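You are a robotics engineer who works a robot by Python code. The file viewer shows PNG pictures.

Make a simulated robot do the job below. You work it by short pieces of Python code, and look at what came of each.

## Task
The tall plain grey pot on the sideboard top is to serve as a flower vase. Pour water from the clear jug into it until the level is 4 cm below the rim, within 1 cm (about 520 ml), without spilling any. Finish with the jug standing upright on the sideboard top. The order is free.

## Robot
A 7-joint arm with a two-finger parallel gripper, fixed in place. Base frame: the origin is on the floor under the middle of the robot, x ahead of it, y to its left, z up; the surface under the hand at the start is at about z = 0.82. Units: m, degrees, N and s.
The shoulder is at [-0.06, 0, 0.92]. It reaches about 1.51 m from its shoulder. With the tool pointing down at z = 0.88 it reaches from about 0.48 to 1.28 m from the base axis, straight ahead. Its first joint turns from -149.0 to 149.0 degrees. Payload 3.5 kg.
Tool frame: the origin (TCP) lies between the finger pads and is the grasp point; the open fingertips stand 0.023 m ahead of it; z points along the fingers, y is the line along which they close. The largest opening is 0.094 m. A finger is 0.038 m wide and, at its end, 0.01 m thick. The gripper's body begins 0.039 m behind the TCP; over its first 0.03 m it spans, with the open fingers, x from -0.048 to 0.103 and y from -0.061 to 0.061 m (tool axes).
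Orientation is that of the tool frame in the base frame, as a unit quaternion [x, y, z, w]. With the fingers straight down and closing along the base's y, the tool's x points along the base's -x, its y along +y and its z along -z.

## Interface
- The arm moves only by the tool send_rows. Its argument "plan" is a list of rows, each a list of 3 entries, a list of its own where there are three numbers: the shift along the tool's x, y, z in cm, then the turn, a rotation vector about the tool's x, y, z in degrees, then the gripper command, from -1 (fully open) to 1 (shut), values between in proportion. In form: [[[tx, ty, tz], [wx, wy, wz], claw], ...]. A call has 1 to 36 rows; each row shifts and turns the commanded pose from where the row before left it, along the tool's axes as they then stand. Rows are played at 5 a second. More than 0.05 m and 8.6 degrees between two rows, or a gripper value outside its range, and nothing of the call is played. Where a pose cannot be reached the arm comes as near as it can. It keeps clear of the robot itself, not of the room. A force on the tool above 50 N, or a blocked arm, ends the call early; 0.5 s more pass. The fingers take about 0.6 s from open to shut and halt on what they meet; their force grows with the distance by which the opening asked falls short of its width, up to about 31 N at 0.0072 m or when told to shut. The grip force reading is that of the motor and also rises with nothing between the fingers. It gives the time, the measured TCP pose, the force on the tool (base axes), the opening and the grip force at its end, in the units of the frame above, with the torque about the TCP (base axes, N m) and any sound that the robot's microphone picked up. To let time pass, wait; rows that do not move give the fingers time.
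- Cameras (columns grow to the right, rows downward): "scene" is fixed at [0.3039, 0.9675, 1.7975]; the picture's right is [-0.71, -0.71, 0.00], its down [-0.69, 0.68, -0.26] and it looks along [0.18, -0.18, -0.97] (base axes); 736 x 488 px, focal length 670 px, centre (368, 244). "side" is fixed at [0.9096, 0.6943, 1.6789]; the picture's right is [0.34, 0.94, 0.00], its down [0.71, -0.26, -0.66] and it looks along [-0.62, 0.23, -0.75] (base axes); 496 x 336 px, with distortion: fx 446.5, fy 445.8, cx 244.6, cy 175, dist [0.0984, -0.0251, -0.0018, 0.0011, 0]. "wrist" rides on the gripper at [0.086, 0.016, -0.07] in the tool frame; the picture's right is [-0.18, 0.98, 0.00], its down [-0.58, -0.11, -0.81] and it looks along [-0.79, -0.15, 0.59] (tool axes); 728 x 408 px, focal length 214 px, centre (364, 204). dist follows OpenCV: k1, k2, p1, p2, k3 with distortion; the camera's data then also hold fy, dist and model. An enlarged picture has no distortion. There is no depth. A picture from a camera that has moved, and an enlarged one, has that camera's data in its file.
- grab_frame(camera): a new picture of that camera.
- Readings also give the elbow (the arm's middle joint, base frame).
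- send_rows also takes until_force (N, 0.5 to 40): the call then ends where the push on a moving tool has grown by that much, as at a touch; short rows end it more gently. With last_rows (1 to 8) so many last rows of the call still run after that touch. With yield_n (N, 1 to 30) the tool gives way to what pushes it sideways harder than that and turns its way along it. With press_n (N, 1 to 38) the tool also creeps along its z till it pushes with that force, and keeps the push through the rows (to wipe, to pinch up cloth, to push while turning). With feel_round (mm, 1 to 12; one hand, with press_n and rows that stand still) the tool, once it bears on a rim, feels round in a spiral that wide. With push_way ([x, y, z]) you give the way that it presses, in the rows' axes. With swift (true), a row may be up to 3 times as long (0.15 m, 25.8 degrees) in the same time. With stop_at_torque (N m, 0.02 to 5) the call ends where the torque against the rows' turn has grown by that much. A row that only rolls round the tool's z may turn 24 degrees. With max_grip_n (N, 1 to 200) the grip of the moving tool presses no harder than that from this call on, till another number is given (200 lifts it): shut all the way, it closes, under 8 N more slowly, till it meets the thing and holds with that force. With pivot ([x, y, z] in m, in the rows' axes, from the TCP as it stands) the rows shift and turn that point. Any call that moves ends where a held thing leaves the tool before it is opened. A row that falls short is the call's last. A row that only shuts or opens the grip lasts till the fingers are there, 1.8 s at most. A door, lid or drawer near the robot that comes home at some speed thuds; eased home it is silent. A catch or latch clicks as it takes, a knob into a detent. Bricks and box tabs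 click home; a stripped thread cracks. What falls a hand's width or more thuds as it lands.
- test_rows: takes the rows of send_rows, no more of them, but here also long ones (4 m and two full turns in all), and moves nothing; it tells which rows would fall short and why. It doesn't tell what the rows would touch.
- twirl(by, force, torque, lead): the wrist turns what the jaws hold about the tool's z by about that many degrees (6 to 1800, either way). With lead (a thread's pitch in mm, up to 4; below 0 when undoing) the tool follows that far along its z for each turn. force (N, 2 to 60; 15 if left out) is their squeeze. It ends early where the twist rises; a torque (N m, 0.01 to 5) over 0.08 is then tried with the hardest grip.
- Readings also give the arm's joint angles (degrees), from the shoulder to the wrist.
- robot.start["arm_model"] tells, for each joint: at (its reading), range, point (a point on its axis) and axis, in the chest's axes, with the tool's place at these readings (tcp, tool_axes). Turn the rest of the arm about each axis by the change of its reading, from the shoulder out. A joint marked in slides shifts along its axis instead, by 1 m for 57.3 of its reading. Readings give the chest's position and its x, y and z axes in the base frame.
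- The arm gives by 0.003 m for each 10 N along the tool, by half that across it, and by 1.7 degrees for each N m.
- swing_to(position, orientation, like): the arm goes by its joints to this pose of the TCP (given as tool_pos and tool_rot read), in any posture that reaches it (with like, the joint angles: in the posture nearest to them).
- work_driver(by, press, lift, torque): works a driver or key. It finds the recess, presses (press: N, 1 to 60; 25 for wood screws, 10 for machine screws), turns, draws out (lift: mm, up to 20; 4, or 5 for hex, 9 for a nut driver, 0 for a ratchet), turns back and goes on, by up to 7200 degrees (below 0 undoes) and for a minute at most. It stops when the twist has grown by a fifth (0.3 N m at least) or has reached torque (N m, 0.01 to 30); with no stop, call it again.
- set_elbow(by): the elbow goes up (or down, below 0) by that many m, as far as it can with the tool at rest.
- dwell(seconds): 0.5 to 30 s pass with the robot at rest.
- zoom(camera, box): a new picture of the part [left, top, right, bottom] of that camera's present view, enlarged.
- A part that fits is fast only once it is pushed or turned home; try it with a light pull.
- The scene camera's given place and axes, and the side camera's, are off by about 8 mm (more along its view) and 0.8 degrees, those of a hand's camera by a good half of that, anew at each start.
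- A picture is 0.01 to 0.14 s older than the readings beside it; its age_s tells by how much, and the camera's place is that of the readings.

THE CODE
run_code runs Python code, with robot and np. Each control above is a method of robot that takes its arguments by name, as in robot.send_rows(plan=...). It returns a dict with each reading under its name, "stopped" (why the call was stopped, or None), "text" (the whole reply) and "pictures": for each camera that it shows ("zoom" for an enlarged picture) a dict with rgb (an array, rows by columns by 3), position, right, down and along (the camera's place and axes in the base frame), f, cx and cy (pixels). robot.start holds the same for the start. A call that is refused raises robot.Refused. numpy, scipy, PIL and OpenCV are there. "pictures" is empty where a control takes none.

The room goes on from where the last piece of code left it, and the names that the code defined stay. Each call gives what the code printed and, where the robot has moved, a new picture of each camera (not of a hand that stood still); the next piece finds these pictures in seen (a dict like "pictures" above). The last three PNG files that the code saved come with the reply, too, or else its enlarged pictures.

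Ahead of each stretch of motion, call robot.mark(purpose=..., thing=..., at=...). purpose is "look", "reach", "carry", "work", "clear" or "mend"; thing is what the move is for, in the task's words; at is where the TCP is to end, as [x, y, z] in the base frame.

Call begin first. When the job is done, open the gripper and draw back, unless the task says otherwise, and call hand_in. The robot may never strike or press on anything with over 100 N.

Request:
begin()

```text
The code runs in /workdir/runs/start0.
time_s: 0.0
tool_pos: [0.6106, 0.9131, 1.2507]
tool_rot: [0.0, 1.0, -0.001, 0.0]
wrist_force: [0.4, -0.2, -0.6]
moment: [-0.02, 0.02, -0.02]
width: 0.0941
grasp_force: 0.0
joint angles: [-53.6, 114.1, 20.0, 20.0, 0.0, -114.1, 53.6]
elbow: [0.5577, 0.8382, 1.3845]
chest position: [-0.0604, 0.0018, 0.9192]
chest axes: [[1.0, 0.0, 0.0003], [0.0, 1.0, -0.0017], [-0.0003, 0.0017, 1.0]]
at 0 s; pictures: scene, wrist, side
```

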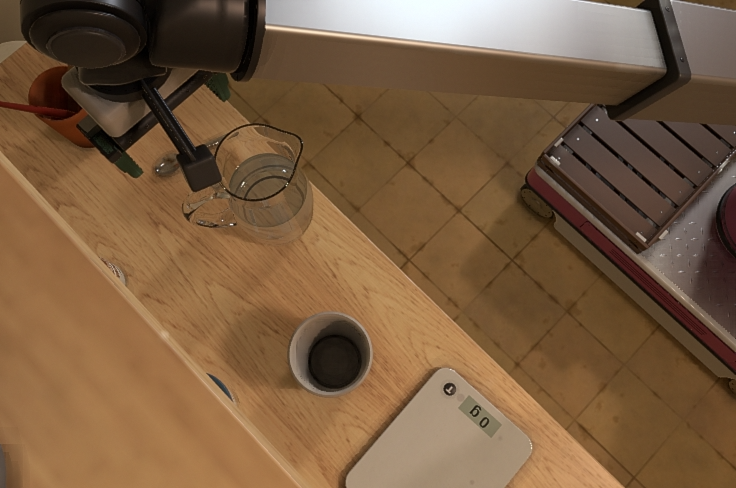

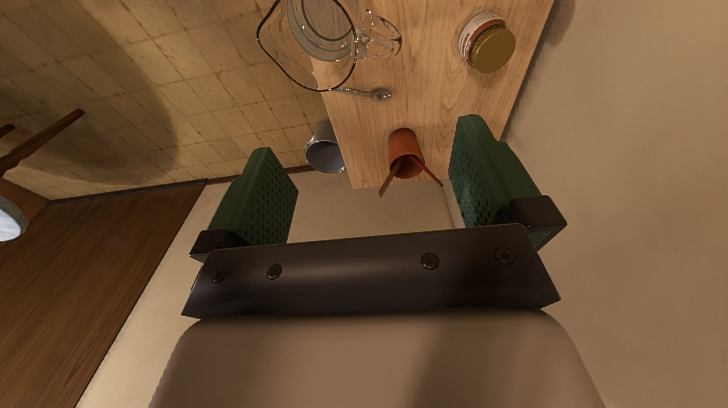

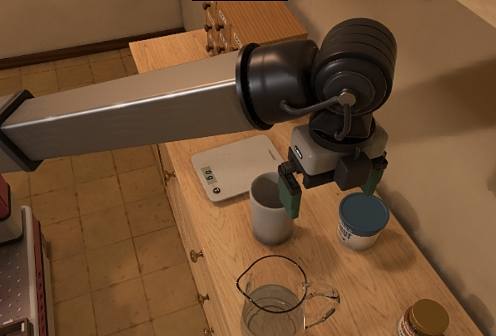

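```python
import json
from PIL import Image
print(robot.start.keys())
print(robot.start['arm_model'])
for k,v in robot.start['pictures'].items():
    print(k,{a:b for a,b in v.items() if a!='rgb'})
def save(p,name):
    Image.fromarray(p['rgb']).save(name)
Z={}
Z['jug_s']=robot.zoom(camera='scene',box=[160,105,340,255])['pictures']['zoom']
Z['pot_s']=robot.zoom(camera='scene',box=[265,295,400,410])['pictures']['zoom']
Z['side']=robot.zoom(camera='side',box=[200,155,400,335])['pictures']['zoom']
for k in Z:
    print(k,Z[k]['rgb'].shape,{a:b for a,b in Z[k].items() if a!='rgb'}); save(Z[k],k+'.png')
```

```text
dict_keys(['stopped', 'text', 'time_s', 'tool_pos', 'tool_rot', 'wrist_force', 'moment', 'width', 'grasp_force', 'joint angles', 'elbow', 'chest position', 'chest axes', 'pictures', 'arm_model'])
{'at': [-53.64, 114.09, 20.02, 20.02, 0.02, -114.05, 53.64], 'range': [[-147.0, 147.0], [38.0, 138.0], [0.0, 23.0], [0.0, 23.0], [-164.0, 164.0], [-115.0, 115.0], [-172.0, 172.0]], 'point': [[0.0002, -0.0014, -0.1291], [0.0003, -0.0016, 0.0009], [0.4167, 0.5635, 0.3158], [0.6167, 0.8348, 0.467], [0.6167, 0.8348, 0.467], [0.6708, 0.9083, 0.5079], [0.6708, 0.9084, 0.4429]], 'axis': [[-0.0003, 0.0017, -1.0], [0.8053, -0.5928, -0.0013], [0.5413, 0.7345, 0.4093], [0.5413, 0.7345, 0.4093], [0.5413, 0.7345, 0.4093], [0.8054, -0.5927, -0.0015], [-0.0001, 0.0024, -1.0]], 'slides': [False, False, True, True, False, False, False], 'tcp': [0.6708, 0.9087, 0.3359], 'tool_axes': [[-1.0, -0.0001, 0.0001], [-0.0001, 1.0, 0.0024], [-0.0001, 0.0024, -1.0]]}
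scene {'position': array([0.3039, 0.9675, 1.7975]), 'right': array([-0.7056, -0.7086,  0.    ]), 'down': array([-0.685 ,  0.6821, -0.2559]), 'along': array([ 0.1813, -0.1805, -0.9667]), 'f': 670.4, 'cx': 368.0, 'cy': 244.0, 'age_s': 0.079}
wrist {'position': array([0.5234, 0.9294, 1.3201]), 'right': array([ 0.1851,  0.9827, -0.001 ]), 'down': array([ 0.5795, -0.1084,  0.8077]), 'along': array([ 0.7936, -0.1501, -0.5896]), 'f': 213.5, 'cx': 364.0, 'cy': 204.0, 'age_s': 0.093}
side {'position': array([0.9096, 0.6943, 1.6789]), 'right': array([0.3442, 0.9389, 0.    ]), 'down': array([ 0.7054, -0.2586, -0.6599]), 'along': array([-0.6196,  0.2271, -0.7514]), 'f': 446.5, 'cx': 244.6, 'cy': 175.0, 'fy': 445.8, 'dist': array([ 0.0984, -0.0251, -0.0018,  0.0011,  0.    ]), 'model': 'radial', 'age_s': 0.104}
jug_s (488, 736, 3) {'position': array([0.3039, 0.9675, 1.7975]), 'right': array([-0.7056, -0.7086,  0.    ]), 'down': array([-0.685 ,  0.6821, -0.2559]), 'along': array([ 0.1813, -0.1805, -0.9667]), 'f': 2181.0, 'cx': 751.9, 'cy': 452.2, 'age_s': 0.079}
pot_s (488, 736, 3) {'position': array([0.3039, 0.9675, 1.7975]), 'right': array([-0.7056, -0.7086,  0.    ]), 'down': array([-0.685 ,  0.6821, -0.2559]), 'along': array([ 0.1813, -0.1805, -0.9667]), 'f': 2844.8, 'cx': 518.6, 'cy': -216.4, 'age_s': 0.079}
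side (331, 496, 3) {'position': array([0.9096, 0.6943, 1.6789]), 'right': array([0.3442, 0.9389, 0.    ]), 'down': array([ 0.7054, -0.2586, -0.6599]), 'along': array([-0.6196,  0.2271, -0.7514]), 'f': 827.0, 'cx': 147.1, 'cy': 36.9, 'age_s': 0.104}
at 0 s; pictures: jug_s.png, pot_s.png, side.png
```

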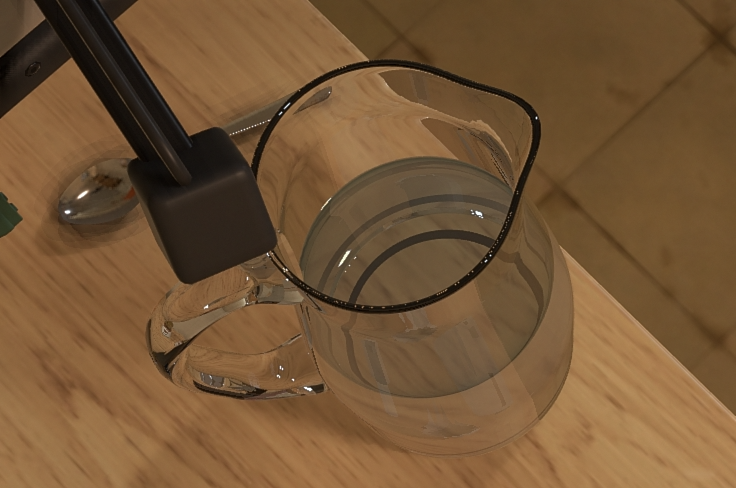

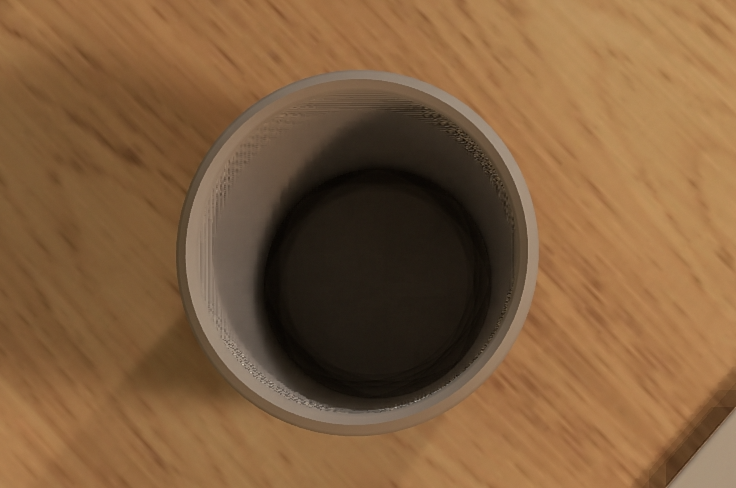

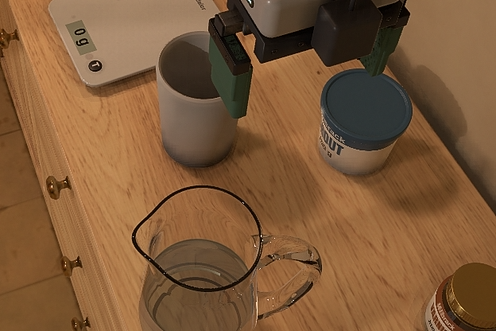

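```python
Z['jug_d']=robot.zoom(camera='side',box=[228,250,348,336])['pictures']['zoom']
Z['pot_d']=robot.zoom(camera='side',box=[215,165,335,250])['pictures']['zoom']
Z['jug_w']=robot.zoom(camera='wrist',box=[240,0,430,110])['pictures']['zoom']
for k in ['jug_d','pot_d','jug_w']:
    print(k,Z[k]['rgb'].shape,{a:b for a,b in Z[k].items() if a!='rgb'})
    im=Image.fromarray(Z[k]['rgb']); 
    if k!='jug_w': im=im.resize((im.width*2,im.height*2),Image.LANCZOS)
    im.save(k+'.png')
```

```text
jug_d (331, 496, 3) {'position': array([0.9096, 0.6943, 1.6789]), 'right': array([0.3442, 0.9389, 0.    ]), 'down': array([ 0.7054, -0.2586, -0.6599]), 'along': array([-0.6196,  0.2271, -0.7514]), 'f': 1737.0, 'cx': 80.7, 'cy': -290.5, 'age_s': 0.104}
pot_d (331, 496, 3) {'position': array([0.9096, 0.6943, 1.6789]), 'right': array([0.3442, 0.9389, 0.    ]), 'down': array([ 0.7054, -0.2586, -0.6599]), 'along': array([-0.6196,  0.2271, -0.7514]), 'f': 1737.0, 'cx': 130.4, 'cy': 38.9, 'age_s': 0.104}
jug_w (408, 728, 3) {'position': array([0.5234, 0.9294, 1.3201]), 'right': array([ 0.1851,  0.9827, -0.001 ]), 'down': array([ 0.5795, -0.1084,  0.8077]), 'along': array([ 0.7936, -0.1501, -0.5896]), 'f': 791.8, 'cx': 471.6, 'cy': 756.7, 'age_s': 0.093}
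at 0 s; pictures: jug_d.png, pot_d.png, jug_w.png
```

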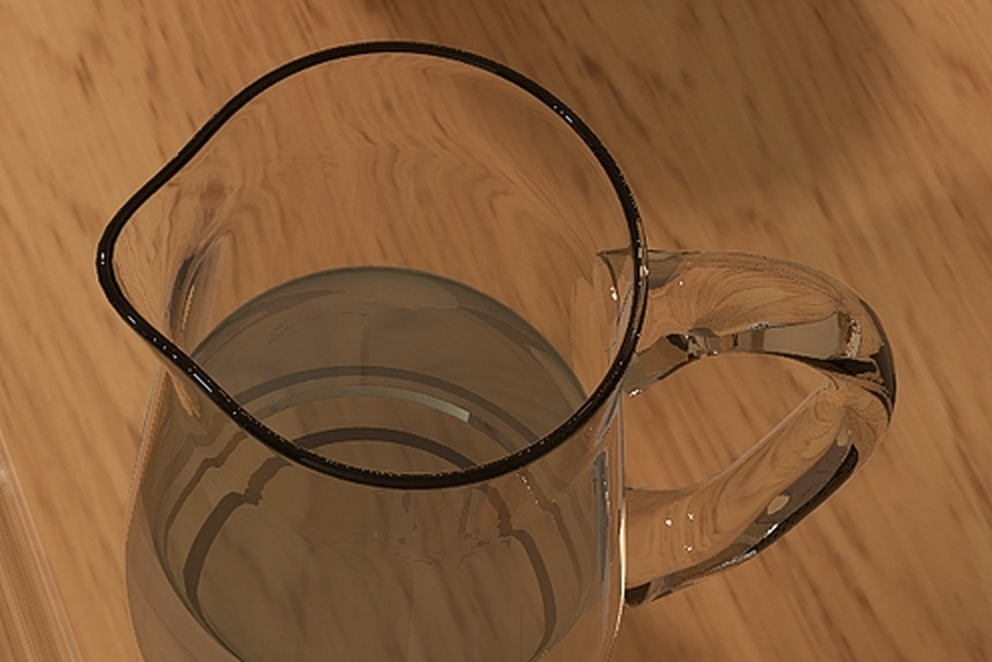

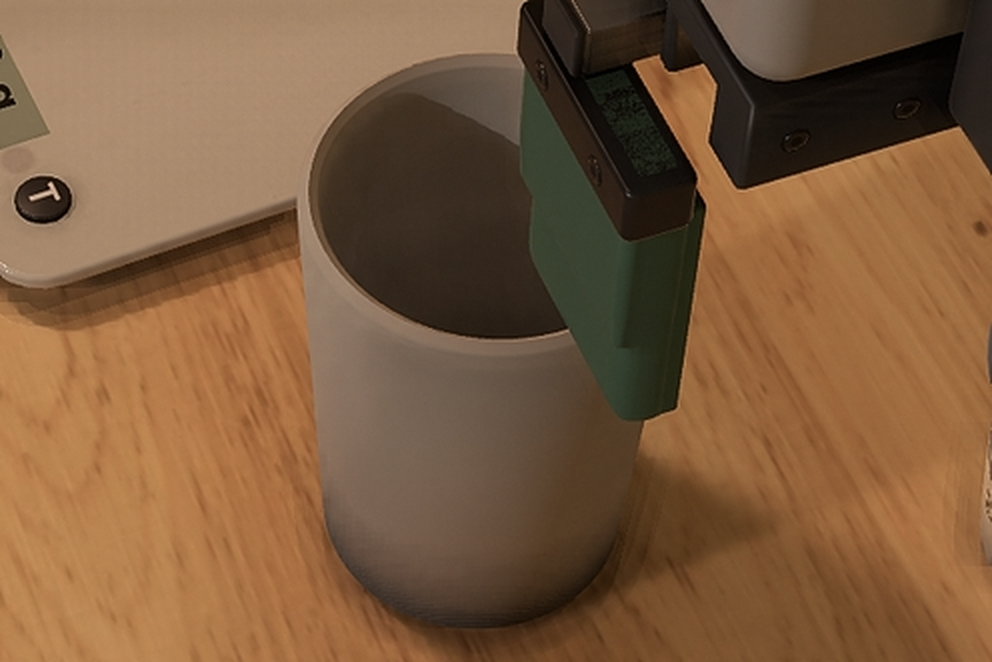

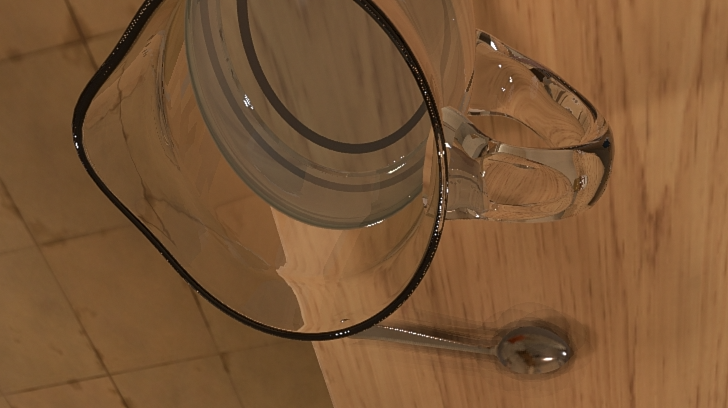

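```python
import cv2
from scipy.spatial.transform import Rotation as Rot
from scipy.optimize import least_squares
S0=robot.start['pictures']
def ray(c,u,v):
    if 'dist' in c and c.get('dist') is not None:
        K=np.array([[c['f'],0,c['cx']],[0,c.get('fy',c['f']),c['cy']],[0,0,1]])
        x,y=cv2.undistortPoints(np.array([[[u,v]]],float),K,np.array(c['dist']))[0,0]
    else:
        x=(u-c['cx'])/c['f']; y=(v-c['cy'])/c['f']
    d=x*np.array(c['right'])+y*np.array(c['down'])+np.array(c['along'])
    return np.array(c['position']),d/np.linalg.norm(d)
def proj(c,P):
    P=np.atleast_2d(P)-np.array(c['position'])
    X=np.stack([P@c['right'],P@c['down'],P@c['along']],1)
    x=X[:,0]/X[:,2]; y=X[:,1]/X[:,2]
    if c.get('dist') is not None:
        k1,k2,p1,p2,k3=c['dist']; r2=x*x+y*y; g=1+k1*r2+k2*r2**2+k3*r2**3
        x,y=x*g+2*p1*x*y+p2*(r2+2*x*x), y*g+p1*(r2+2*y*y)+2*p2*x*y
    return np.stack([x*c['f']+c['cx'],y*c.get('fy',c['f'])+c['cy']],1)
def atz(c,u,v,z):
    o,d=ray(c,u,v); return o+d*(z-o[2])/d[2]
def tri(obs):
    A=np.zeros((3,3));b=np.zeros(3);R=[]
    for c,u,v in obs:
        o,d=ray(c,u,v); M=np.eye(3)-np.outer(d,d); A+=M;b+=M@o;R.append((M,o))
    p=np.linalg.solve(A,b); return p,[round(float(np.linalg.norm(M@(p-o))),4) for M,o in R]
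np.set_printoptions(precision=4,suppress=True)
print('spout',tri([(Z['jug_s'],533,112),(Z['jug_d'],103/2,262/2),(Z['jug_w'],77,138)]))
print('spoon',tri([(Z['jug_s'],97,192),(Z['jug_w'],534,349)]))
print('T',tri([(S0['scene'],449.5,389),(Z['pot_d'],43/2,197/2)]))
print('pot top',tri([(Z['pot_s'],358,252),(Z['pot_d'],470/2,200/2)]))
print('handle',tri([(Z['jug_s'],150,335),(Z['jug_d'],895/2,380/2),(Z['jug_w'],612,150)]))
for z in [0.82]:
    print('edge scene',[atz(S0['scene'],u,v,z) for u,v in [(310,165),(403,270),(625,487)]])
    print('edge side',[atz(S0['side'],u,v,z) for u,v in [(130,42),(168,150),(214,335)]])
    print('edge wrist',[atz(S0['wrist'],u,v,z) for u,v in [(322,95),(352,188),(440,183),(500,143),(553,0)]])
    print('back side',[atz(S0['side'],u,v,z) for u,v in [(400,200),(470,300)]])
    print('pot bottom',atz(Z['pot_s'],378,283,z+0.008), atz(Z['pot_d'],470/2,628/2,z))
```

```text
spout (array([0.5893, 0.797 , 1.0398]), [0.0091, 0.0023, 0.0094])
spoon (array([0.7226, 0.9232, 0.9496]), [0.0102, 0.0102])
T (array([0.2566, 0.8606, 0.8612]), [0.0024, 0.0024])
pot top (array([0.3913, 0.9435, 0.9789]), [0.0012, 0.0012])
handle (array([0.6443, 0.9554, 0.9845]), [0.0125, 0.0042, 0.0146])
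edge scene [array([0.6411, 0.7592, 0.82  ]), array([0.4219, 0.7763, 0.82  ]), array([-0.0075,  0.7784,  0.82  ])]
edge side [array([-0.4983,  0.7951,  0.82  ]), array([0.0467, 0.7916, 0.82  ]), array([0.5677, 0.7566, 0.82  ])]
edge wrist [array([0.7537, 0.7856, 0.82  ]), array([1.0925, 0.7777, 0.82  ]), array([1.1229, 1.0866, 0.82  ]), array([0.9778, 1.2381, 0.82  ]), array([0.6716, 1.2317, 0.82  ])]
back side [array([0.406 , 1.2779, 0.82  ]), array([0.6716, 1.2631, 0.82  ])]
pot bottom [0.3958 0.9428 0.828 ] [0.4207 0.9378 0.82  ]
at 0 s; pictures: none, as the robot has not moved
```

```python
def mosaic(cam,box,k):
    # undistorted high-res composite; returns camera dict
    base=S0[cam]; H,W=base['rgb'].shape[:2]
    tw,th=W/k,H/k
    tiles=[]
    nx=int(np.ceil((box[2]-box[0])/(tw*0.9))); ny=int(np.ceil((box[3]-box[1])/(th*0.9)))
    for x in np.linspace(box[0],max(box[0],box[2]-tw),nx):
        for y in np.linspace(box[1],max(box[1],box[3]-th),ny):
            tiles.append(robot.zoom(camera=cam,box=[int(x),int(y),int(min(W,x+tw)),int(min(H,y+th))])['pictures']['zoom'])
    f=base['f']*k
    lo=np.min([[-t['cx']/t['f'],-t['cy']/t['f']] for t in tiles],0); hi=np.max([[(t['rgb'].shape[1]-t['cx'])/t['f'],(t['rgb'].shape[0]-t['cy'])/t['f']] for t in tiles],0)
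    w,h=((hi-lo)*f).astype(int); cx,cy=-lo*f
    acc=np.zeros((h,w,3));ws=np.zeros((h,w))
    for t in tiles:
        s=f/t['f']; M=np.array([[s,0,cx-s*(t['cx']-0.5)-0.5],[0,s,cy-s*(t['cy']-0.5)-0.5]])
        hh,ww=t['rgb'].shape[:2]
        wt=np.outer(np.minimum(np.arange(hh),np.arange(hh)[::-1]),np.minimum(np.arange(ww),np.arange(ww)[::-1])).astype(np.float32)**2
        wv=cv2.warpAffine(wt,M,(w,h)); acc+=cv2.warpAffine(t['rgb'],M,(w,h),flags=cv2.INTER_CUBIC,borderMode=cv2.BORDER_REPLICATE)*wv[...,None]; ws+=wv
    out={a:tiles[0][a] for a in ['position','right','down','along']}
    out.update(rgb=(acc/np.maximum(ws,1e-6)[...,None]).astype(np.uint8),f=f,cx=cx,cy=cy)
    return out
import time
t=time.time()
M0={}
M0['scene']=mosaic('scene',[0,0,736,488],3)
M0['side']=mosaic('side',[100,0,496,336],4)
M0['wrist']=mosaic('wrist',[220,0,580,220],5)
print(time.time()-t,[ (k,v['rgb'].shape) for k,v in M0.items()])
for k in M0: save(M0[k],'m_'+k+'.png')
```

```text
25.580623865127563 [('scene', (1464, 2208, 3)), ('side', (1328, 1570, 3)), ('wrist', (1100, 1804, 3))]
at 0 s; pictures: m_side.png, m_wrist.png
```

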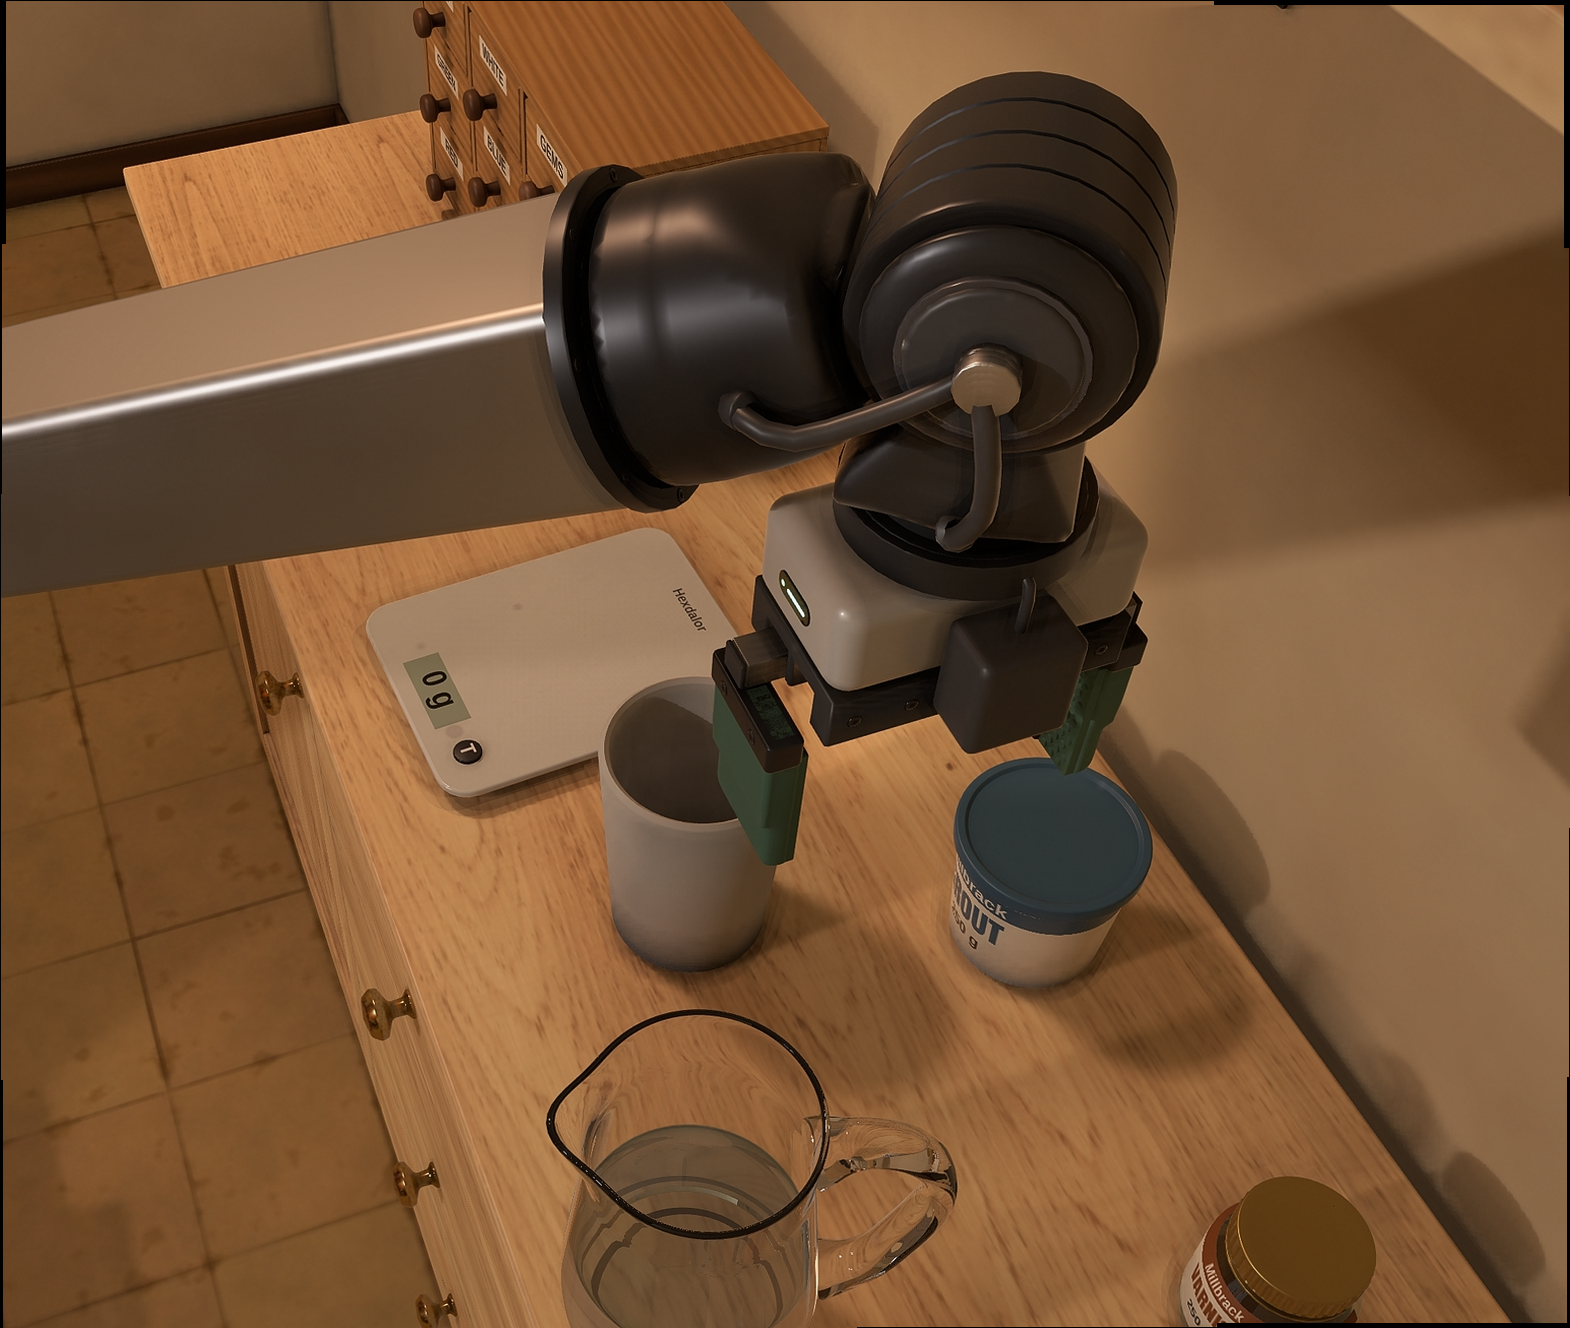

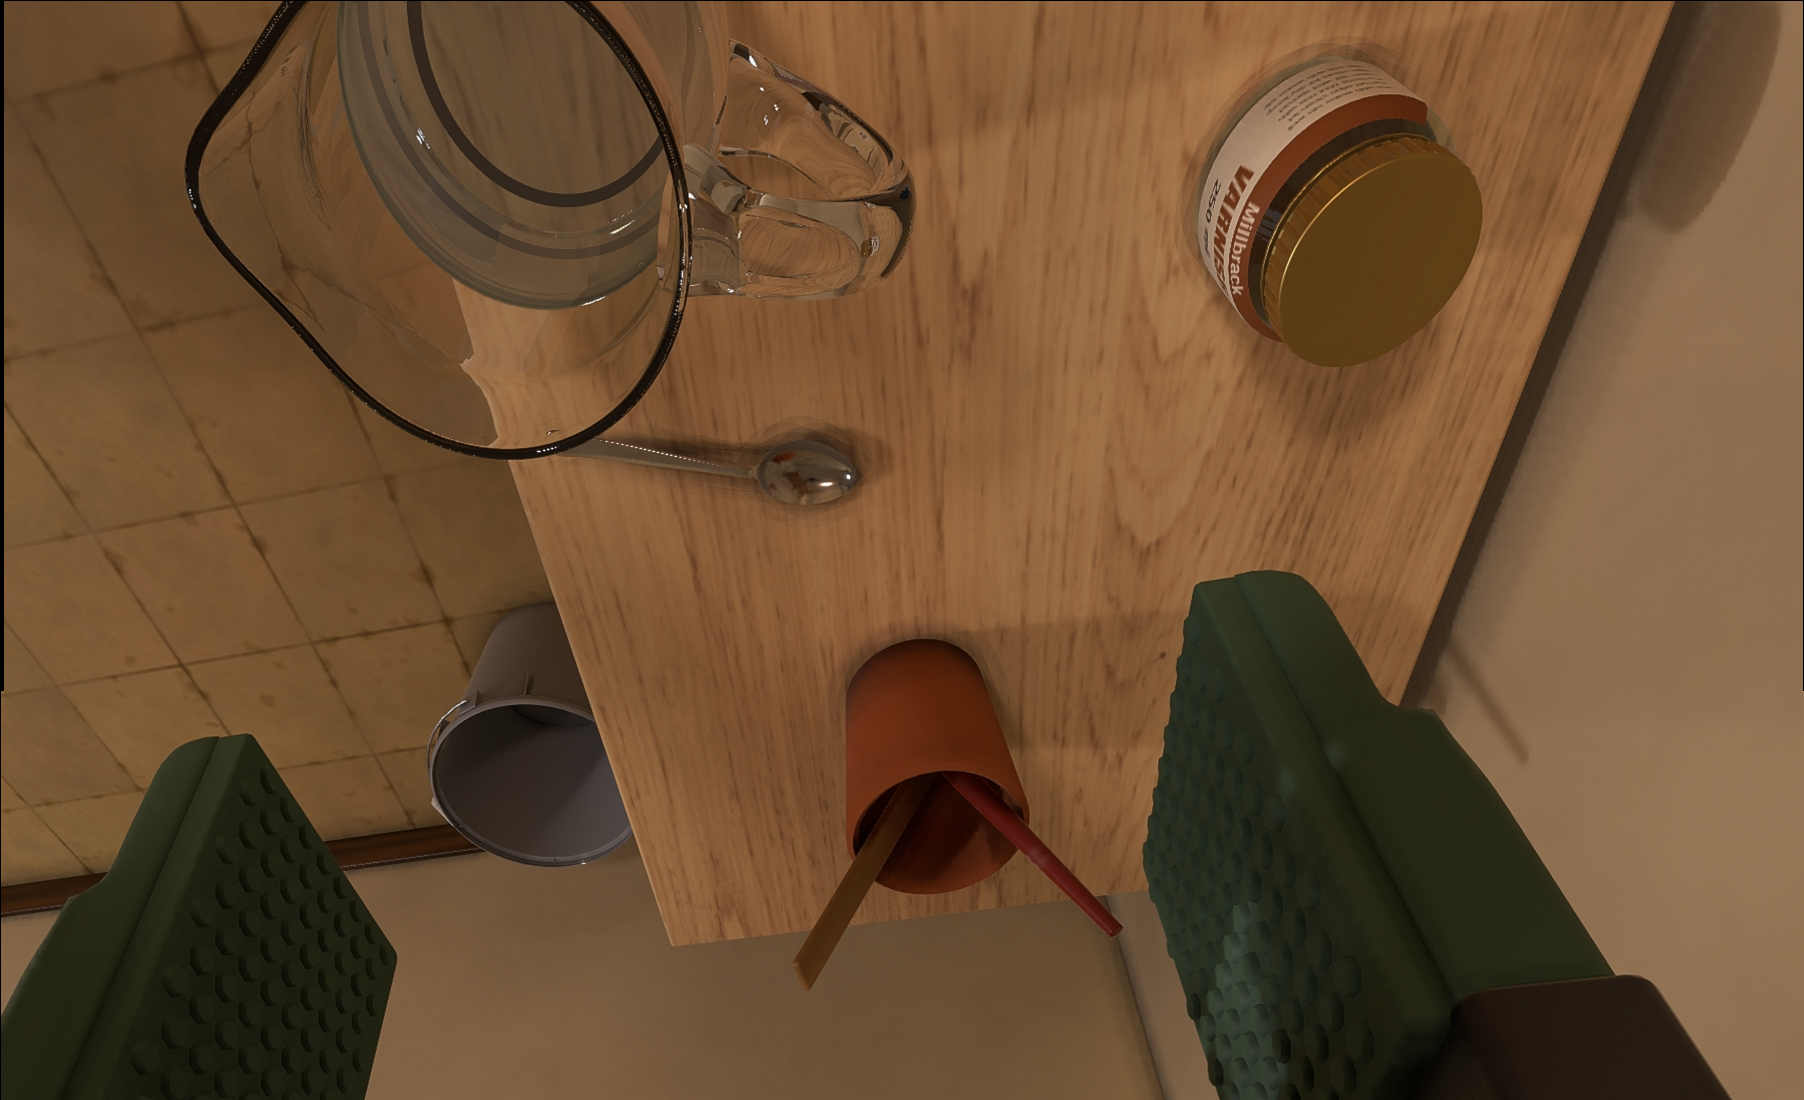

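View /workdir/runs/start0/m_scene.png

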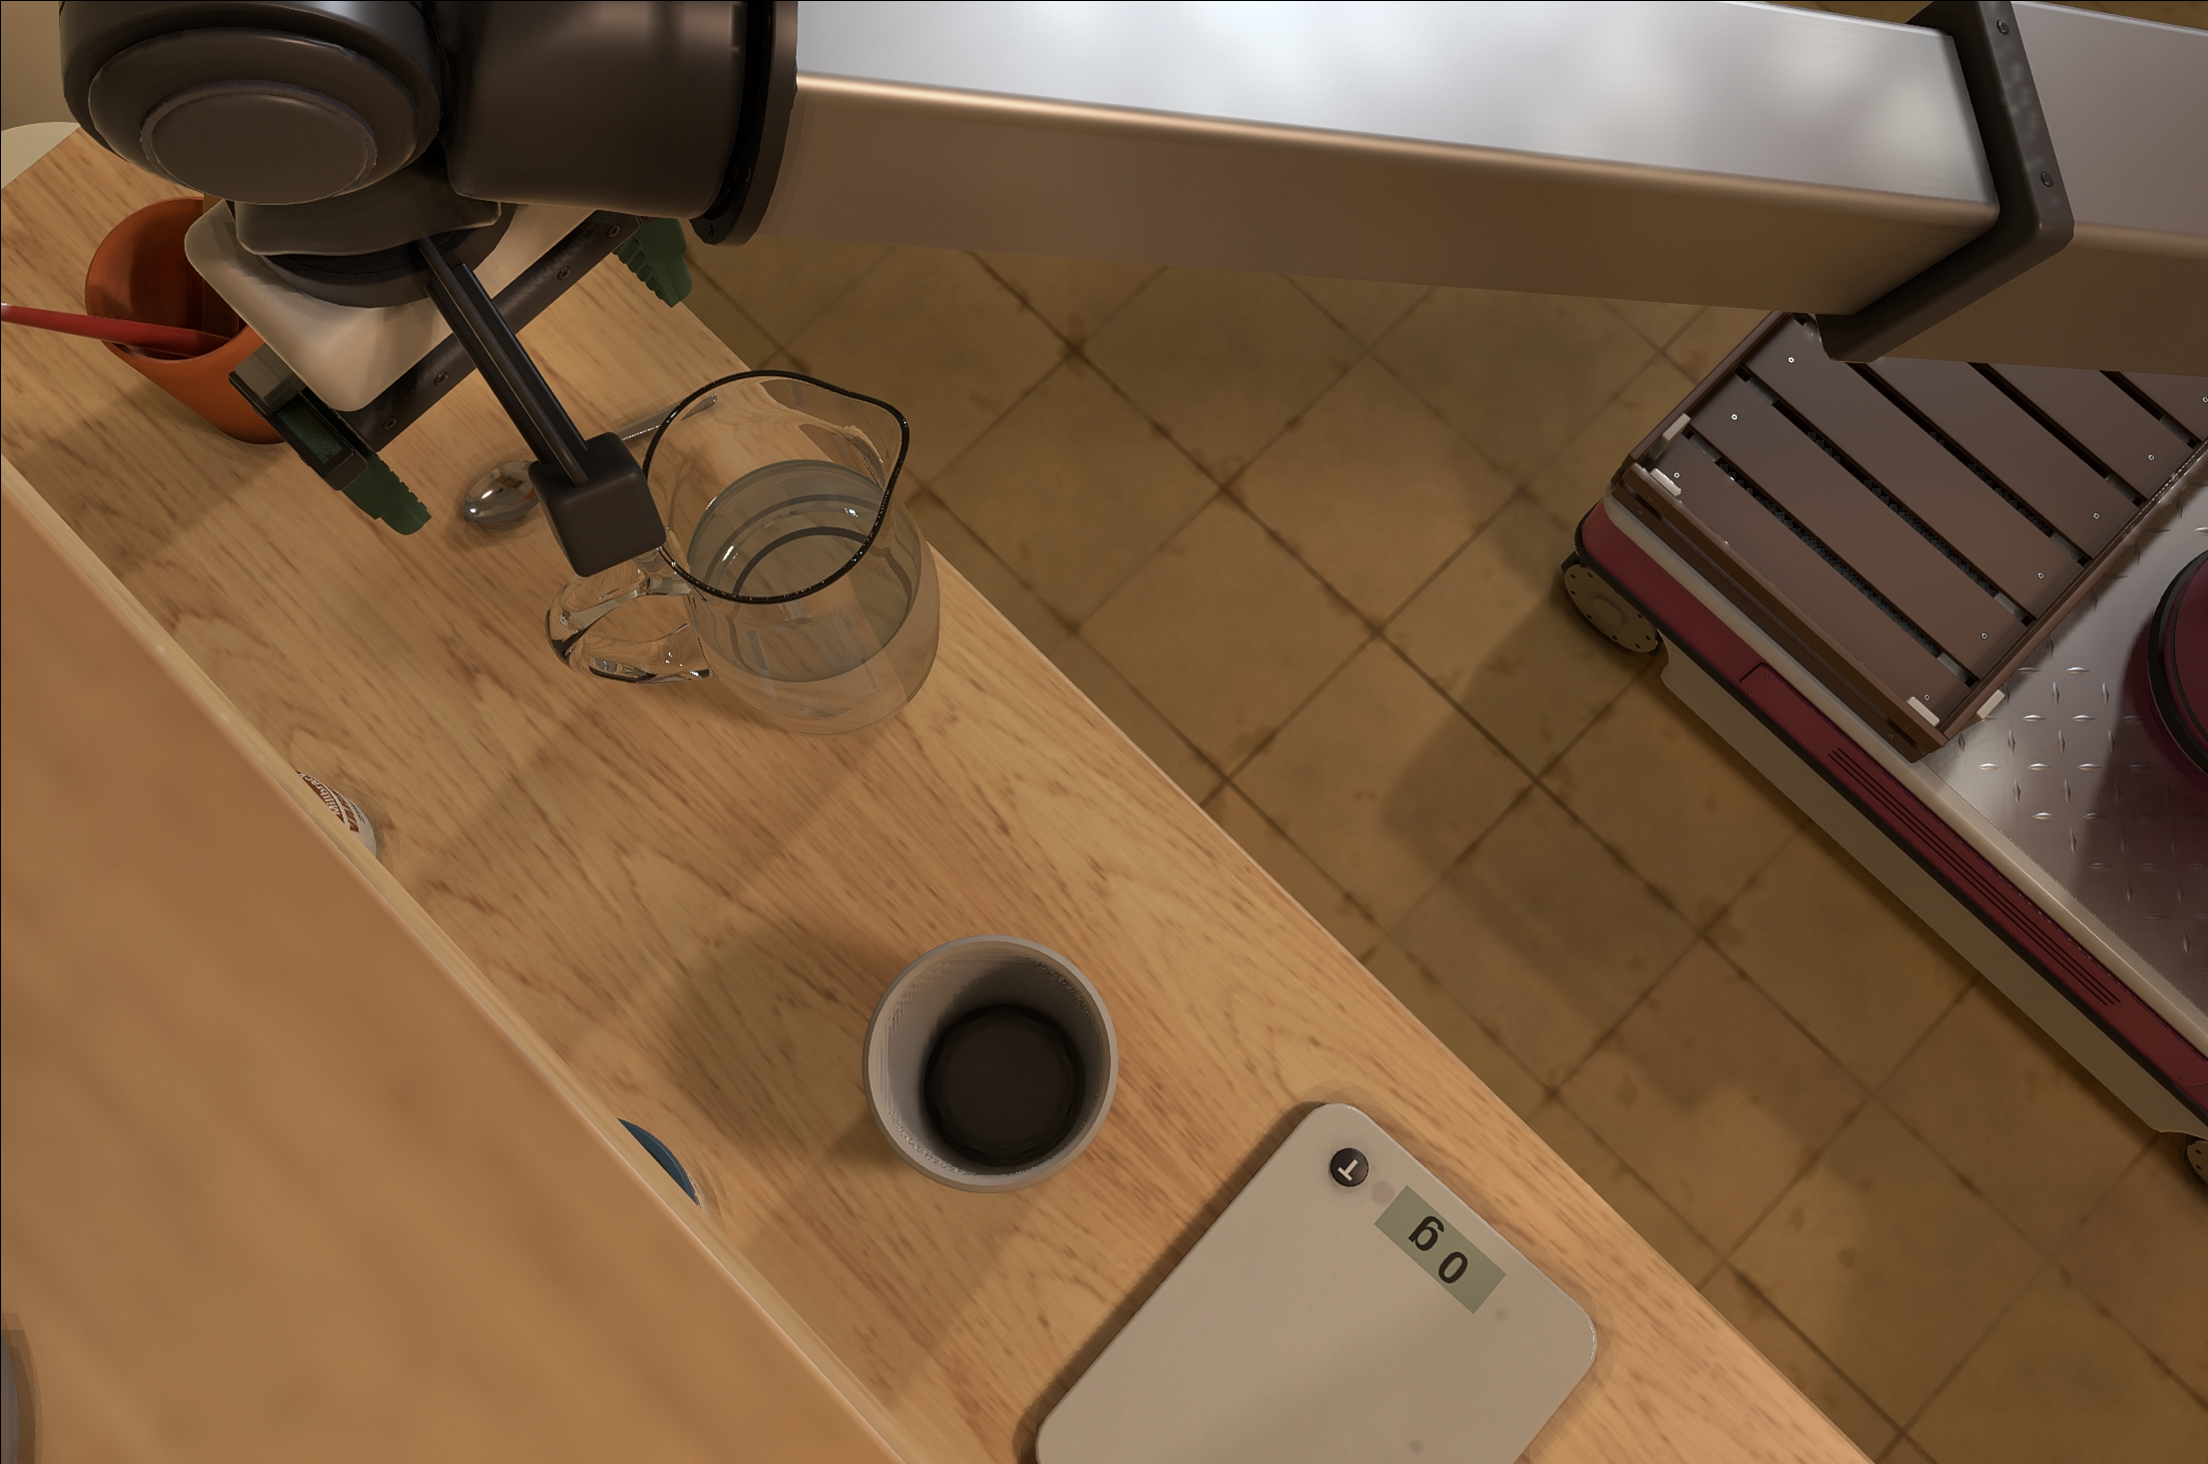

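```python
def ortho(c,z,x0=0.0,x1=1.15,y0=0.72,y1=1.3,res=0.0007):
    xs=np.arange(x0,x1,res); ys=np.arange(y1,y0,-res)
    X,Y=np.meshgrid(xs,ys); P=np.stack([X.ravel(),Y.ravel(),np.full(X.size,z)],1)
    uv=proj(c,P)-0.5
    dep=(P-c['position'])@c['along']; uv[dep<0.01]=-1
    return cv2.remap(c['rgb'],uv[:,0].reshape(X.shape).astype(np.float32),uv[:,1].reshape(X.shape).astype(np.float32),cv2.INTER_LINEAR)
O={k:ortho(M0[k],0.82) for k in M0}
im=np.vstack([O[k] for k in O]); Image.fromarray(im).resize((im.shape[1]*3//4,im.shape[0]*3//4)).save('ortho.png')
def hp(im):
    g=cv2.cvtColor(im,cv2.COLOR_RGB2GRAY).astype(np.float32)+5
    return np.clip(cv2.GaussianBlur(g,(0,0),1.2)/cv2.GaussianBlur(g,(0,0),6)-1,-0.1,0.1)
def match(A,B,w=30,s=60,step=25,thr=0.55):
    a,b=hp(A),hp(B); out=[]
    for y in range(w+s,a.shape[0]-w-s,step):
        for x in range(w+s,a.shape[1]-w-s,step):
            if A[y-w:y+w,x-w:x+w].sum(2).min()<150: continue
            r=cv2.matchTemplate(b[y-w-s:y+w+s,x-w-s:x+w+s],a[y-w:y+w,x-w:x+w],cv2.TM_CCOEFF_NORMED)
            _,m,_,(i,j)=cv2.minMaxLoc(r)
            if m>thr and 0<i<2*s and 0<j<2*s:
                dx=0.5*(r[j,i-1]-r[j,i+1])/(r[j,i-1]-2*r[j,i]+r[j,i+1]); dy=0.5*(r[j-1,i]-r[j+1,i])/(r[j-1,i]-2*r[j,i]+r[j+1,i])
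                out.append((x-0.5,y-0.5,x-0.5+i-s+dx,y-0.5+j-s+dy,m))
    return np.array(out)
MT={}
for a,b in [('scene','side'),('scene','wrist'),('side','wrist')]:
    m=match(O[a],O[b]); MT[a,b]=m
    print(a,b,len(m))
    for r in m[np.argsort(-m[:,4])[:12]]: print('  ',round(r[0]*.0007,3),round(1.3-r[1]*.0007,3),np.round((r[2:4]-r[:2])*.7,1),round(r[4],2))
```

```text
scene side 202
   0.763 1.185 [ 5.6 18. ] 1.0
   0.78 1.202 [-6.1 22.9] 1.0
   0.763 1.167 [4.8 7. ] 1.0
   0.798 1.185 [-22.    1.4] 1.0
   0.798 1.15 [-28.7 -17.8] 1.0
   0.728 1.15 [30.8 10.4] 1.0
   0.623 0.87 [40.4 -0.1] 1.0
   0.763 1.15 [-0.9 28.7] 1.0
   0.343 0.835 [-13.8 -11.9] 0.99
   0.378 0.852 [-14.1 -11.8] 0.99
   0.36 0.852 [-13.9 -11.8] 0.99
   0.325 0.835 [-13.7 -11.9] 0.99
scene wrist 118
   0.85 1.027 [-18.3  -4.9] 0.99
   0.833 1.045 [-17.8  -5. ] 0.99
   0.85 1.045 [-18.   -4.8] 0.99
   0.745 1.045 [-16.7  -5.6] 0.99
   0.868 1.027 [-18.4  -4.8] 0.99
   0.815 1.045 [-17.6  -5. ] 0.99
   0.85 1.01 [-18.4  -5. ] 0.99
   0.868 1.01 [-18.6  -4.9] 0.99
   0.693 1.01 [-16.3  -6.2] 0.99
   0.938 1.045 [-18.9  -4.2] 0.99
   0.833 1.027 [-18.2  -5. ] 0.99
   0.763 1.045 [-16.8  -5.5] 0.99
side wrist 1
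   0.64 1.185 [-28.   35.8] 0.97
at 0 s; pictures: ortho.png
```

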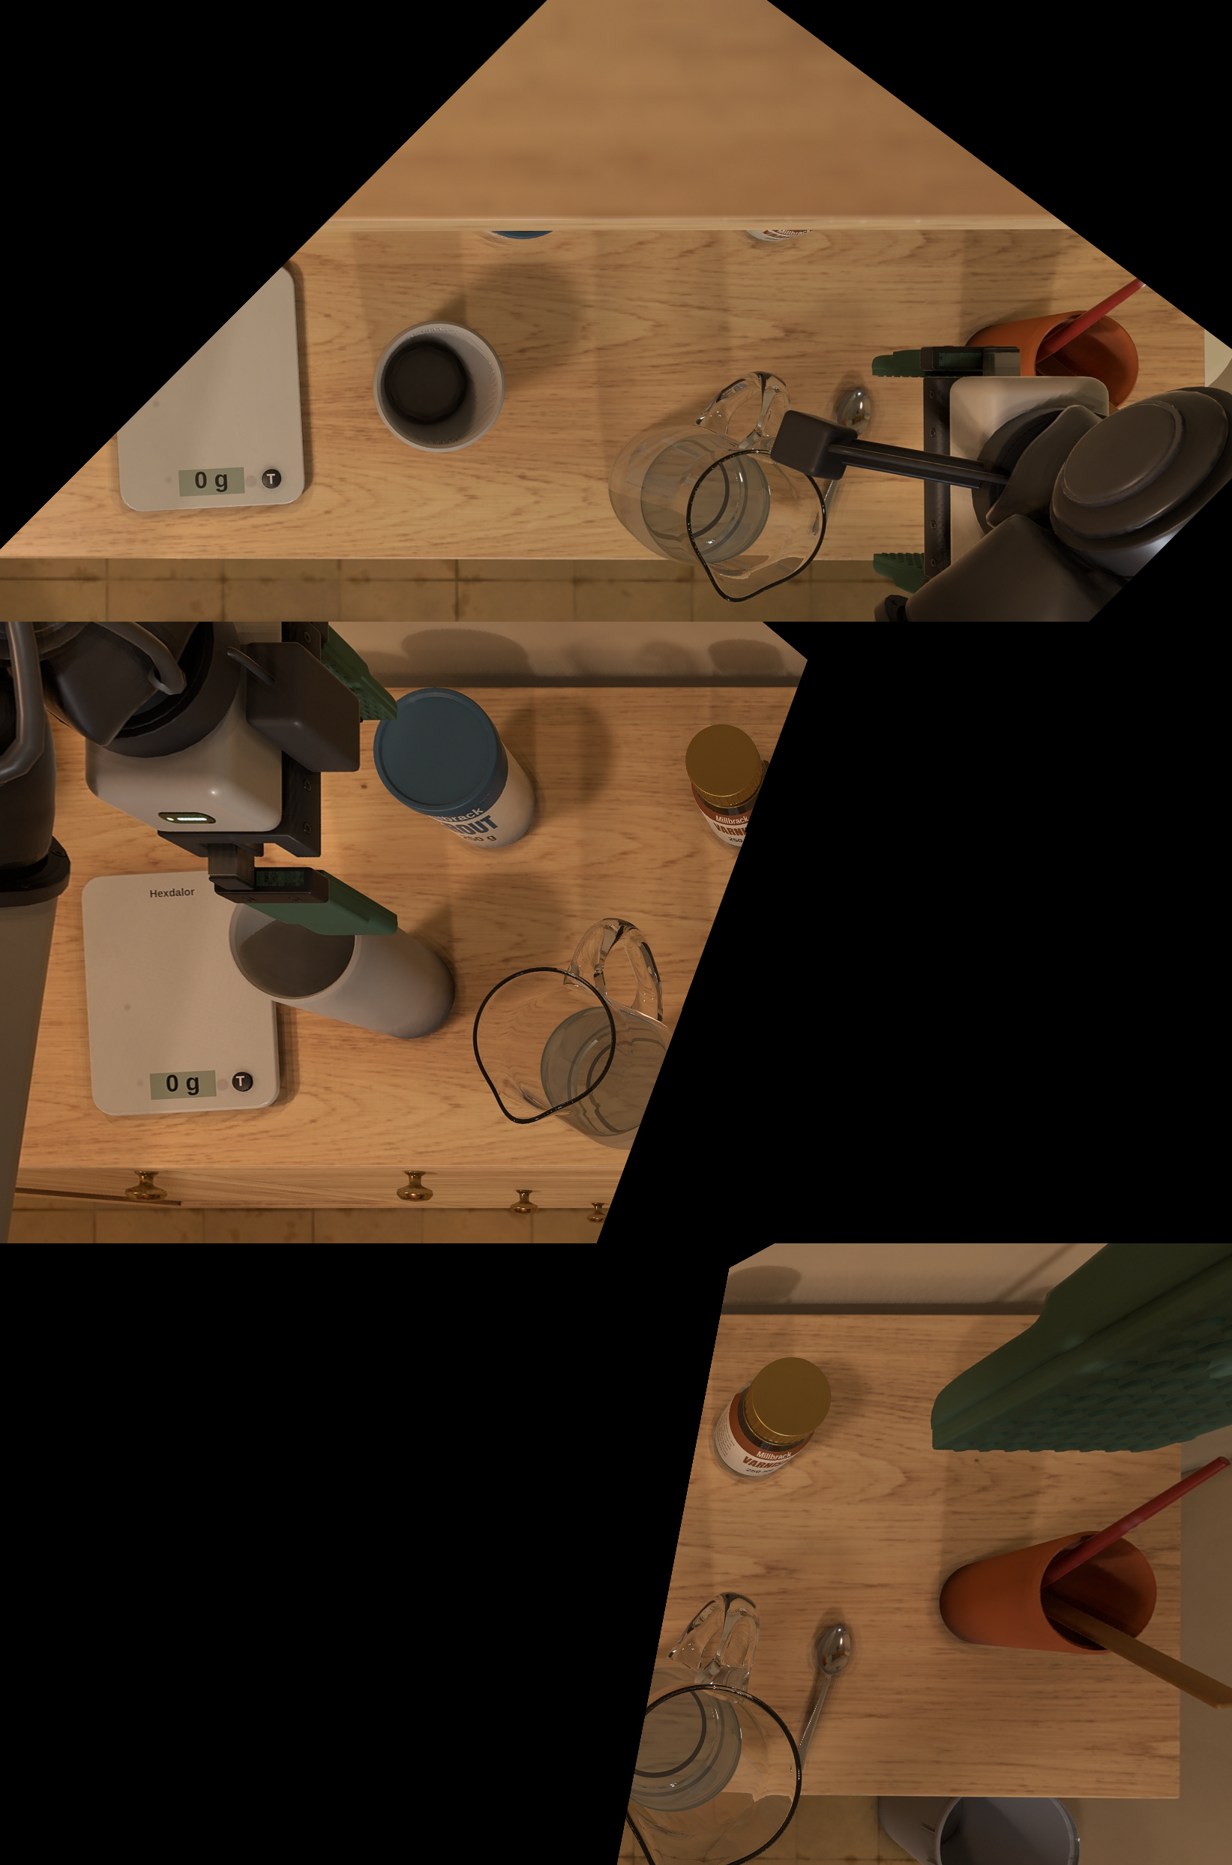

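```python
Z['scr_w']=robot.zoom(camera='wrist',box=[170,150,580,380])['pictures']['zoom']
def TR(r): return np.array(r['tool_pos']),Rot.from_quat(r['tool_rot'])
p0,R0=TR(robot.start)
from PIL import ImageDraw
def draw(c,polys,name,crop=None,scale=1,pts=None):
    im=Image.fromarray(c['rgb']).convert('RGB')
    if crop is None: crop=(0,0,im.width,im.height)
    im=im.crop(crop); im=im.resize((int(im.width*scale),int(im.height*scale)),Image.LANCZOS)
    d=ImageDraw.Draw(im)
    for P,col in polys:
        uv=(proj(c,P)-np.array(crop[:2]))*scale
        if len(uv)==1: d.ellipse([uv[0,0]-3,uv[0,1]-3,uv[0,0]+3,uv[0,1]+3],outline=col)
        else: d.line([tuple(x) for x in uv],fill=col,width=1)
    if name: im.save(name)
    return im
def fing(p,R,w=0.0941):
    out=[]
    for s in (1,-1):
        P=np.array([[0.019,s*w/2,-0.02],[0.019,s*w/2,0.023],[-0.019,s*w/2,0.023],[-0.019,s*w/2,-0.02]])
        out.append((p+R.apply(P),'cyan'))
        P=np.array([[0.019,s*w/2,0.023],[0.019,s*(w/2+.01),0.023],[-0.019,s*(w/2+.01),0.023],[-0.019,s*w/2,0.023]])
        out.append((p+R.apply(P),'yellow'))
    return out
draw(Z['scr_w'],fing(p0,R0),'a.png',scale=2)
draw(M0['scene'],fing(p0,R0),'b.png',crop=(200,150,750,600),scale=2)
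draw(M0['side'],fing(p0,R0),'c.png',crop=(680,550,1200,900),scale=2)
```

```text
at 0 s; pictures: a.png, b.png, c.png
```

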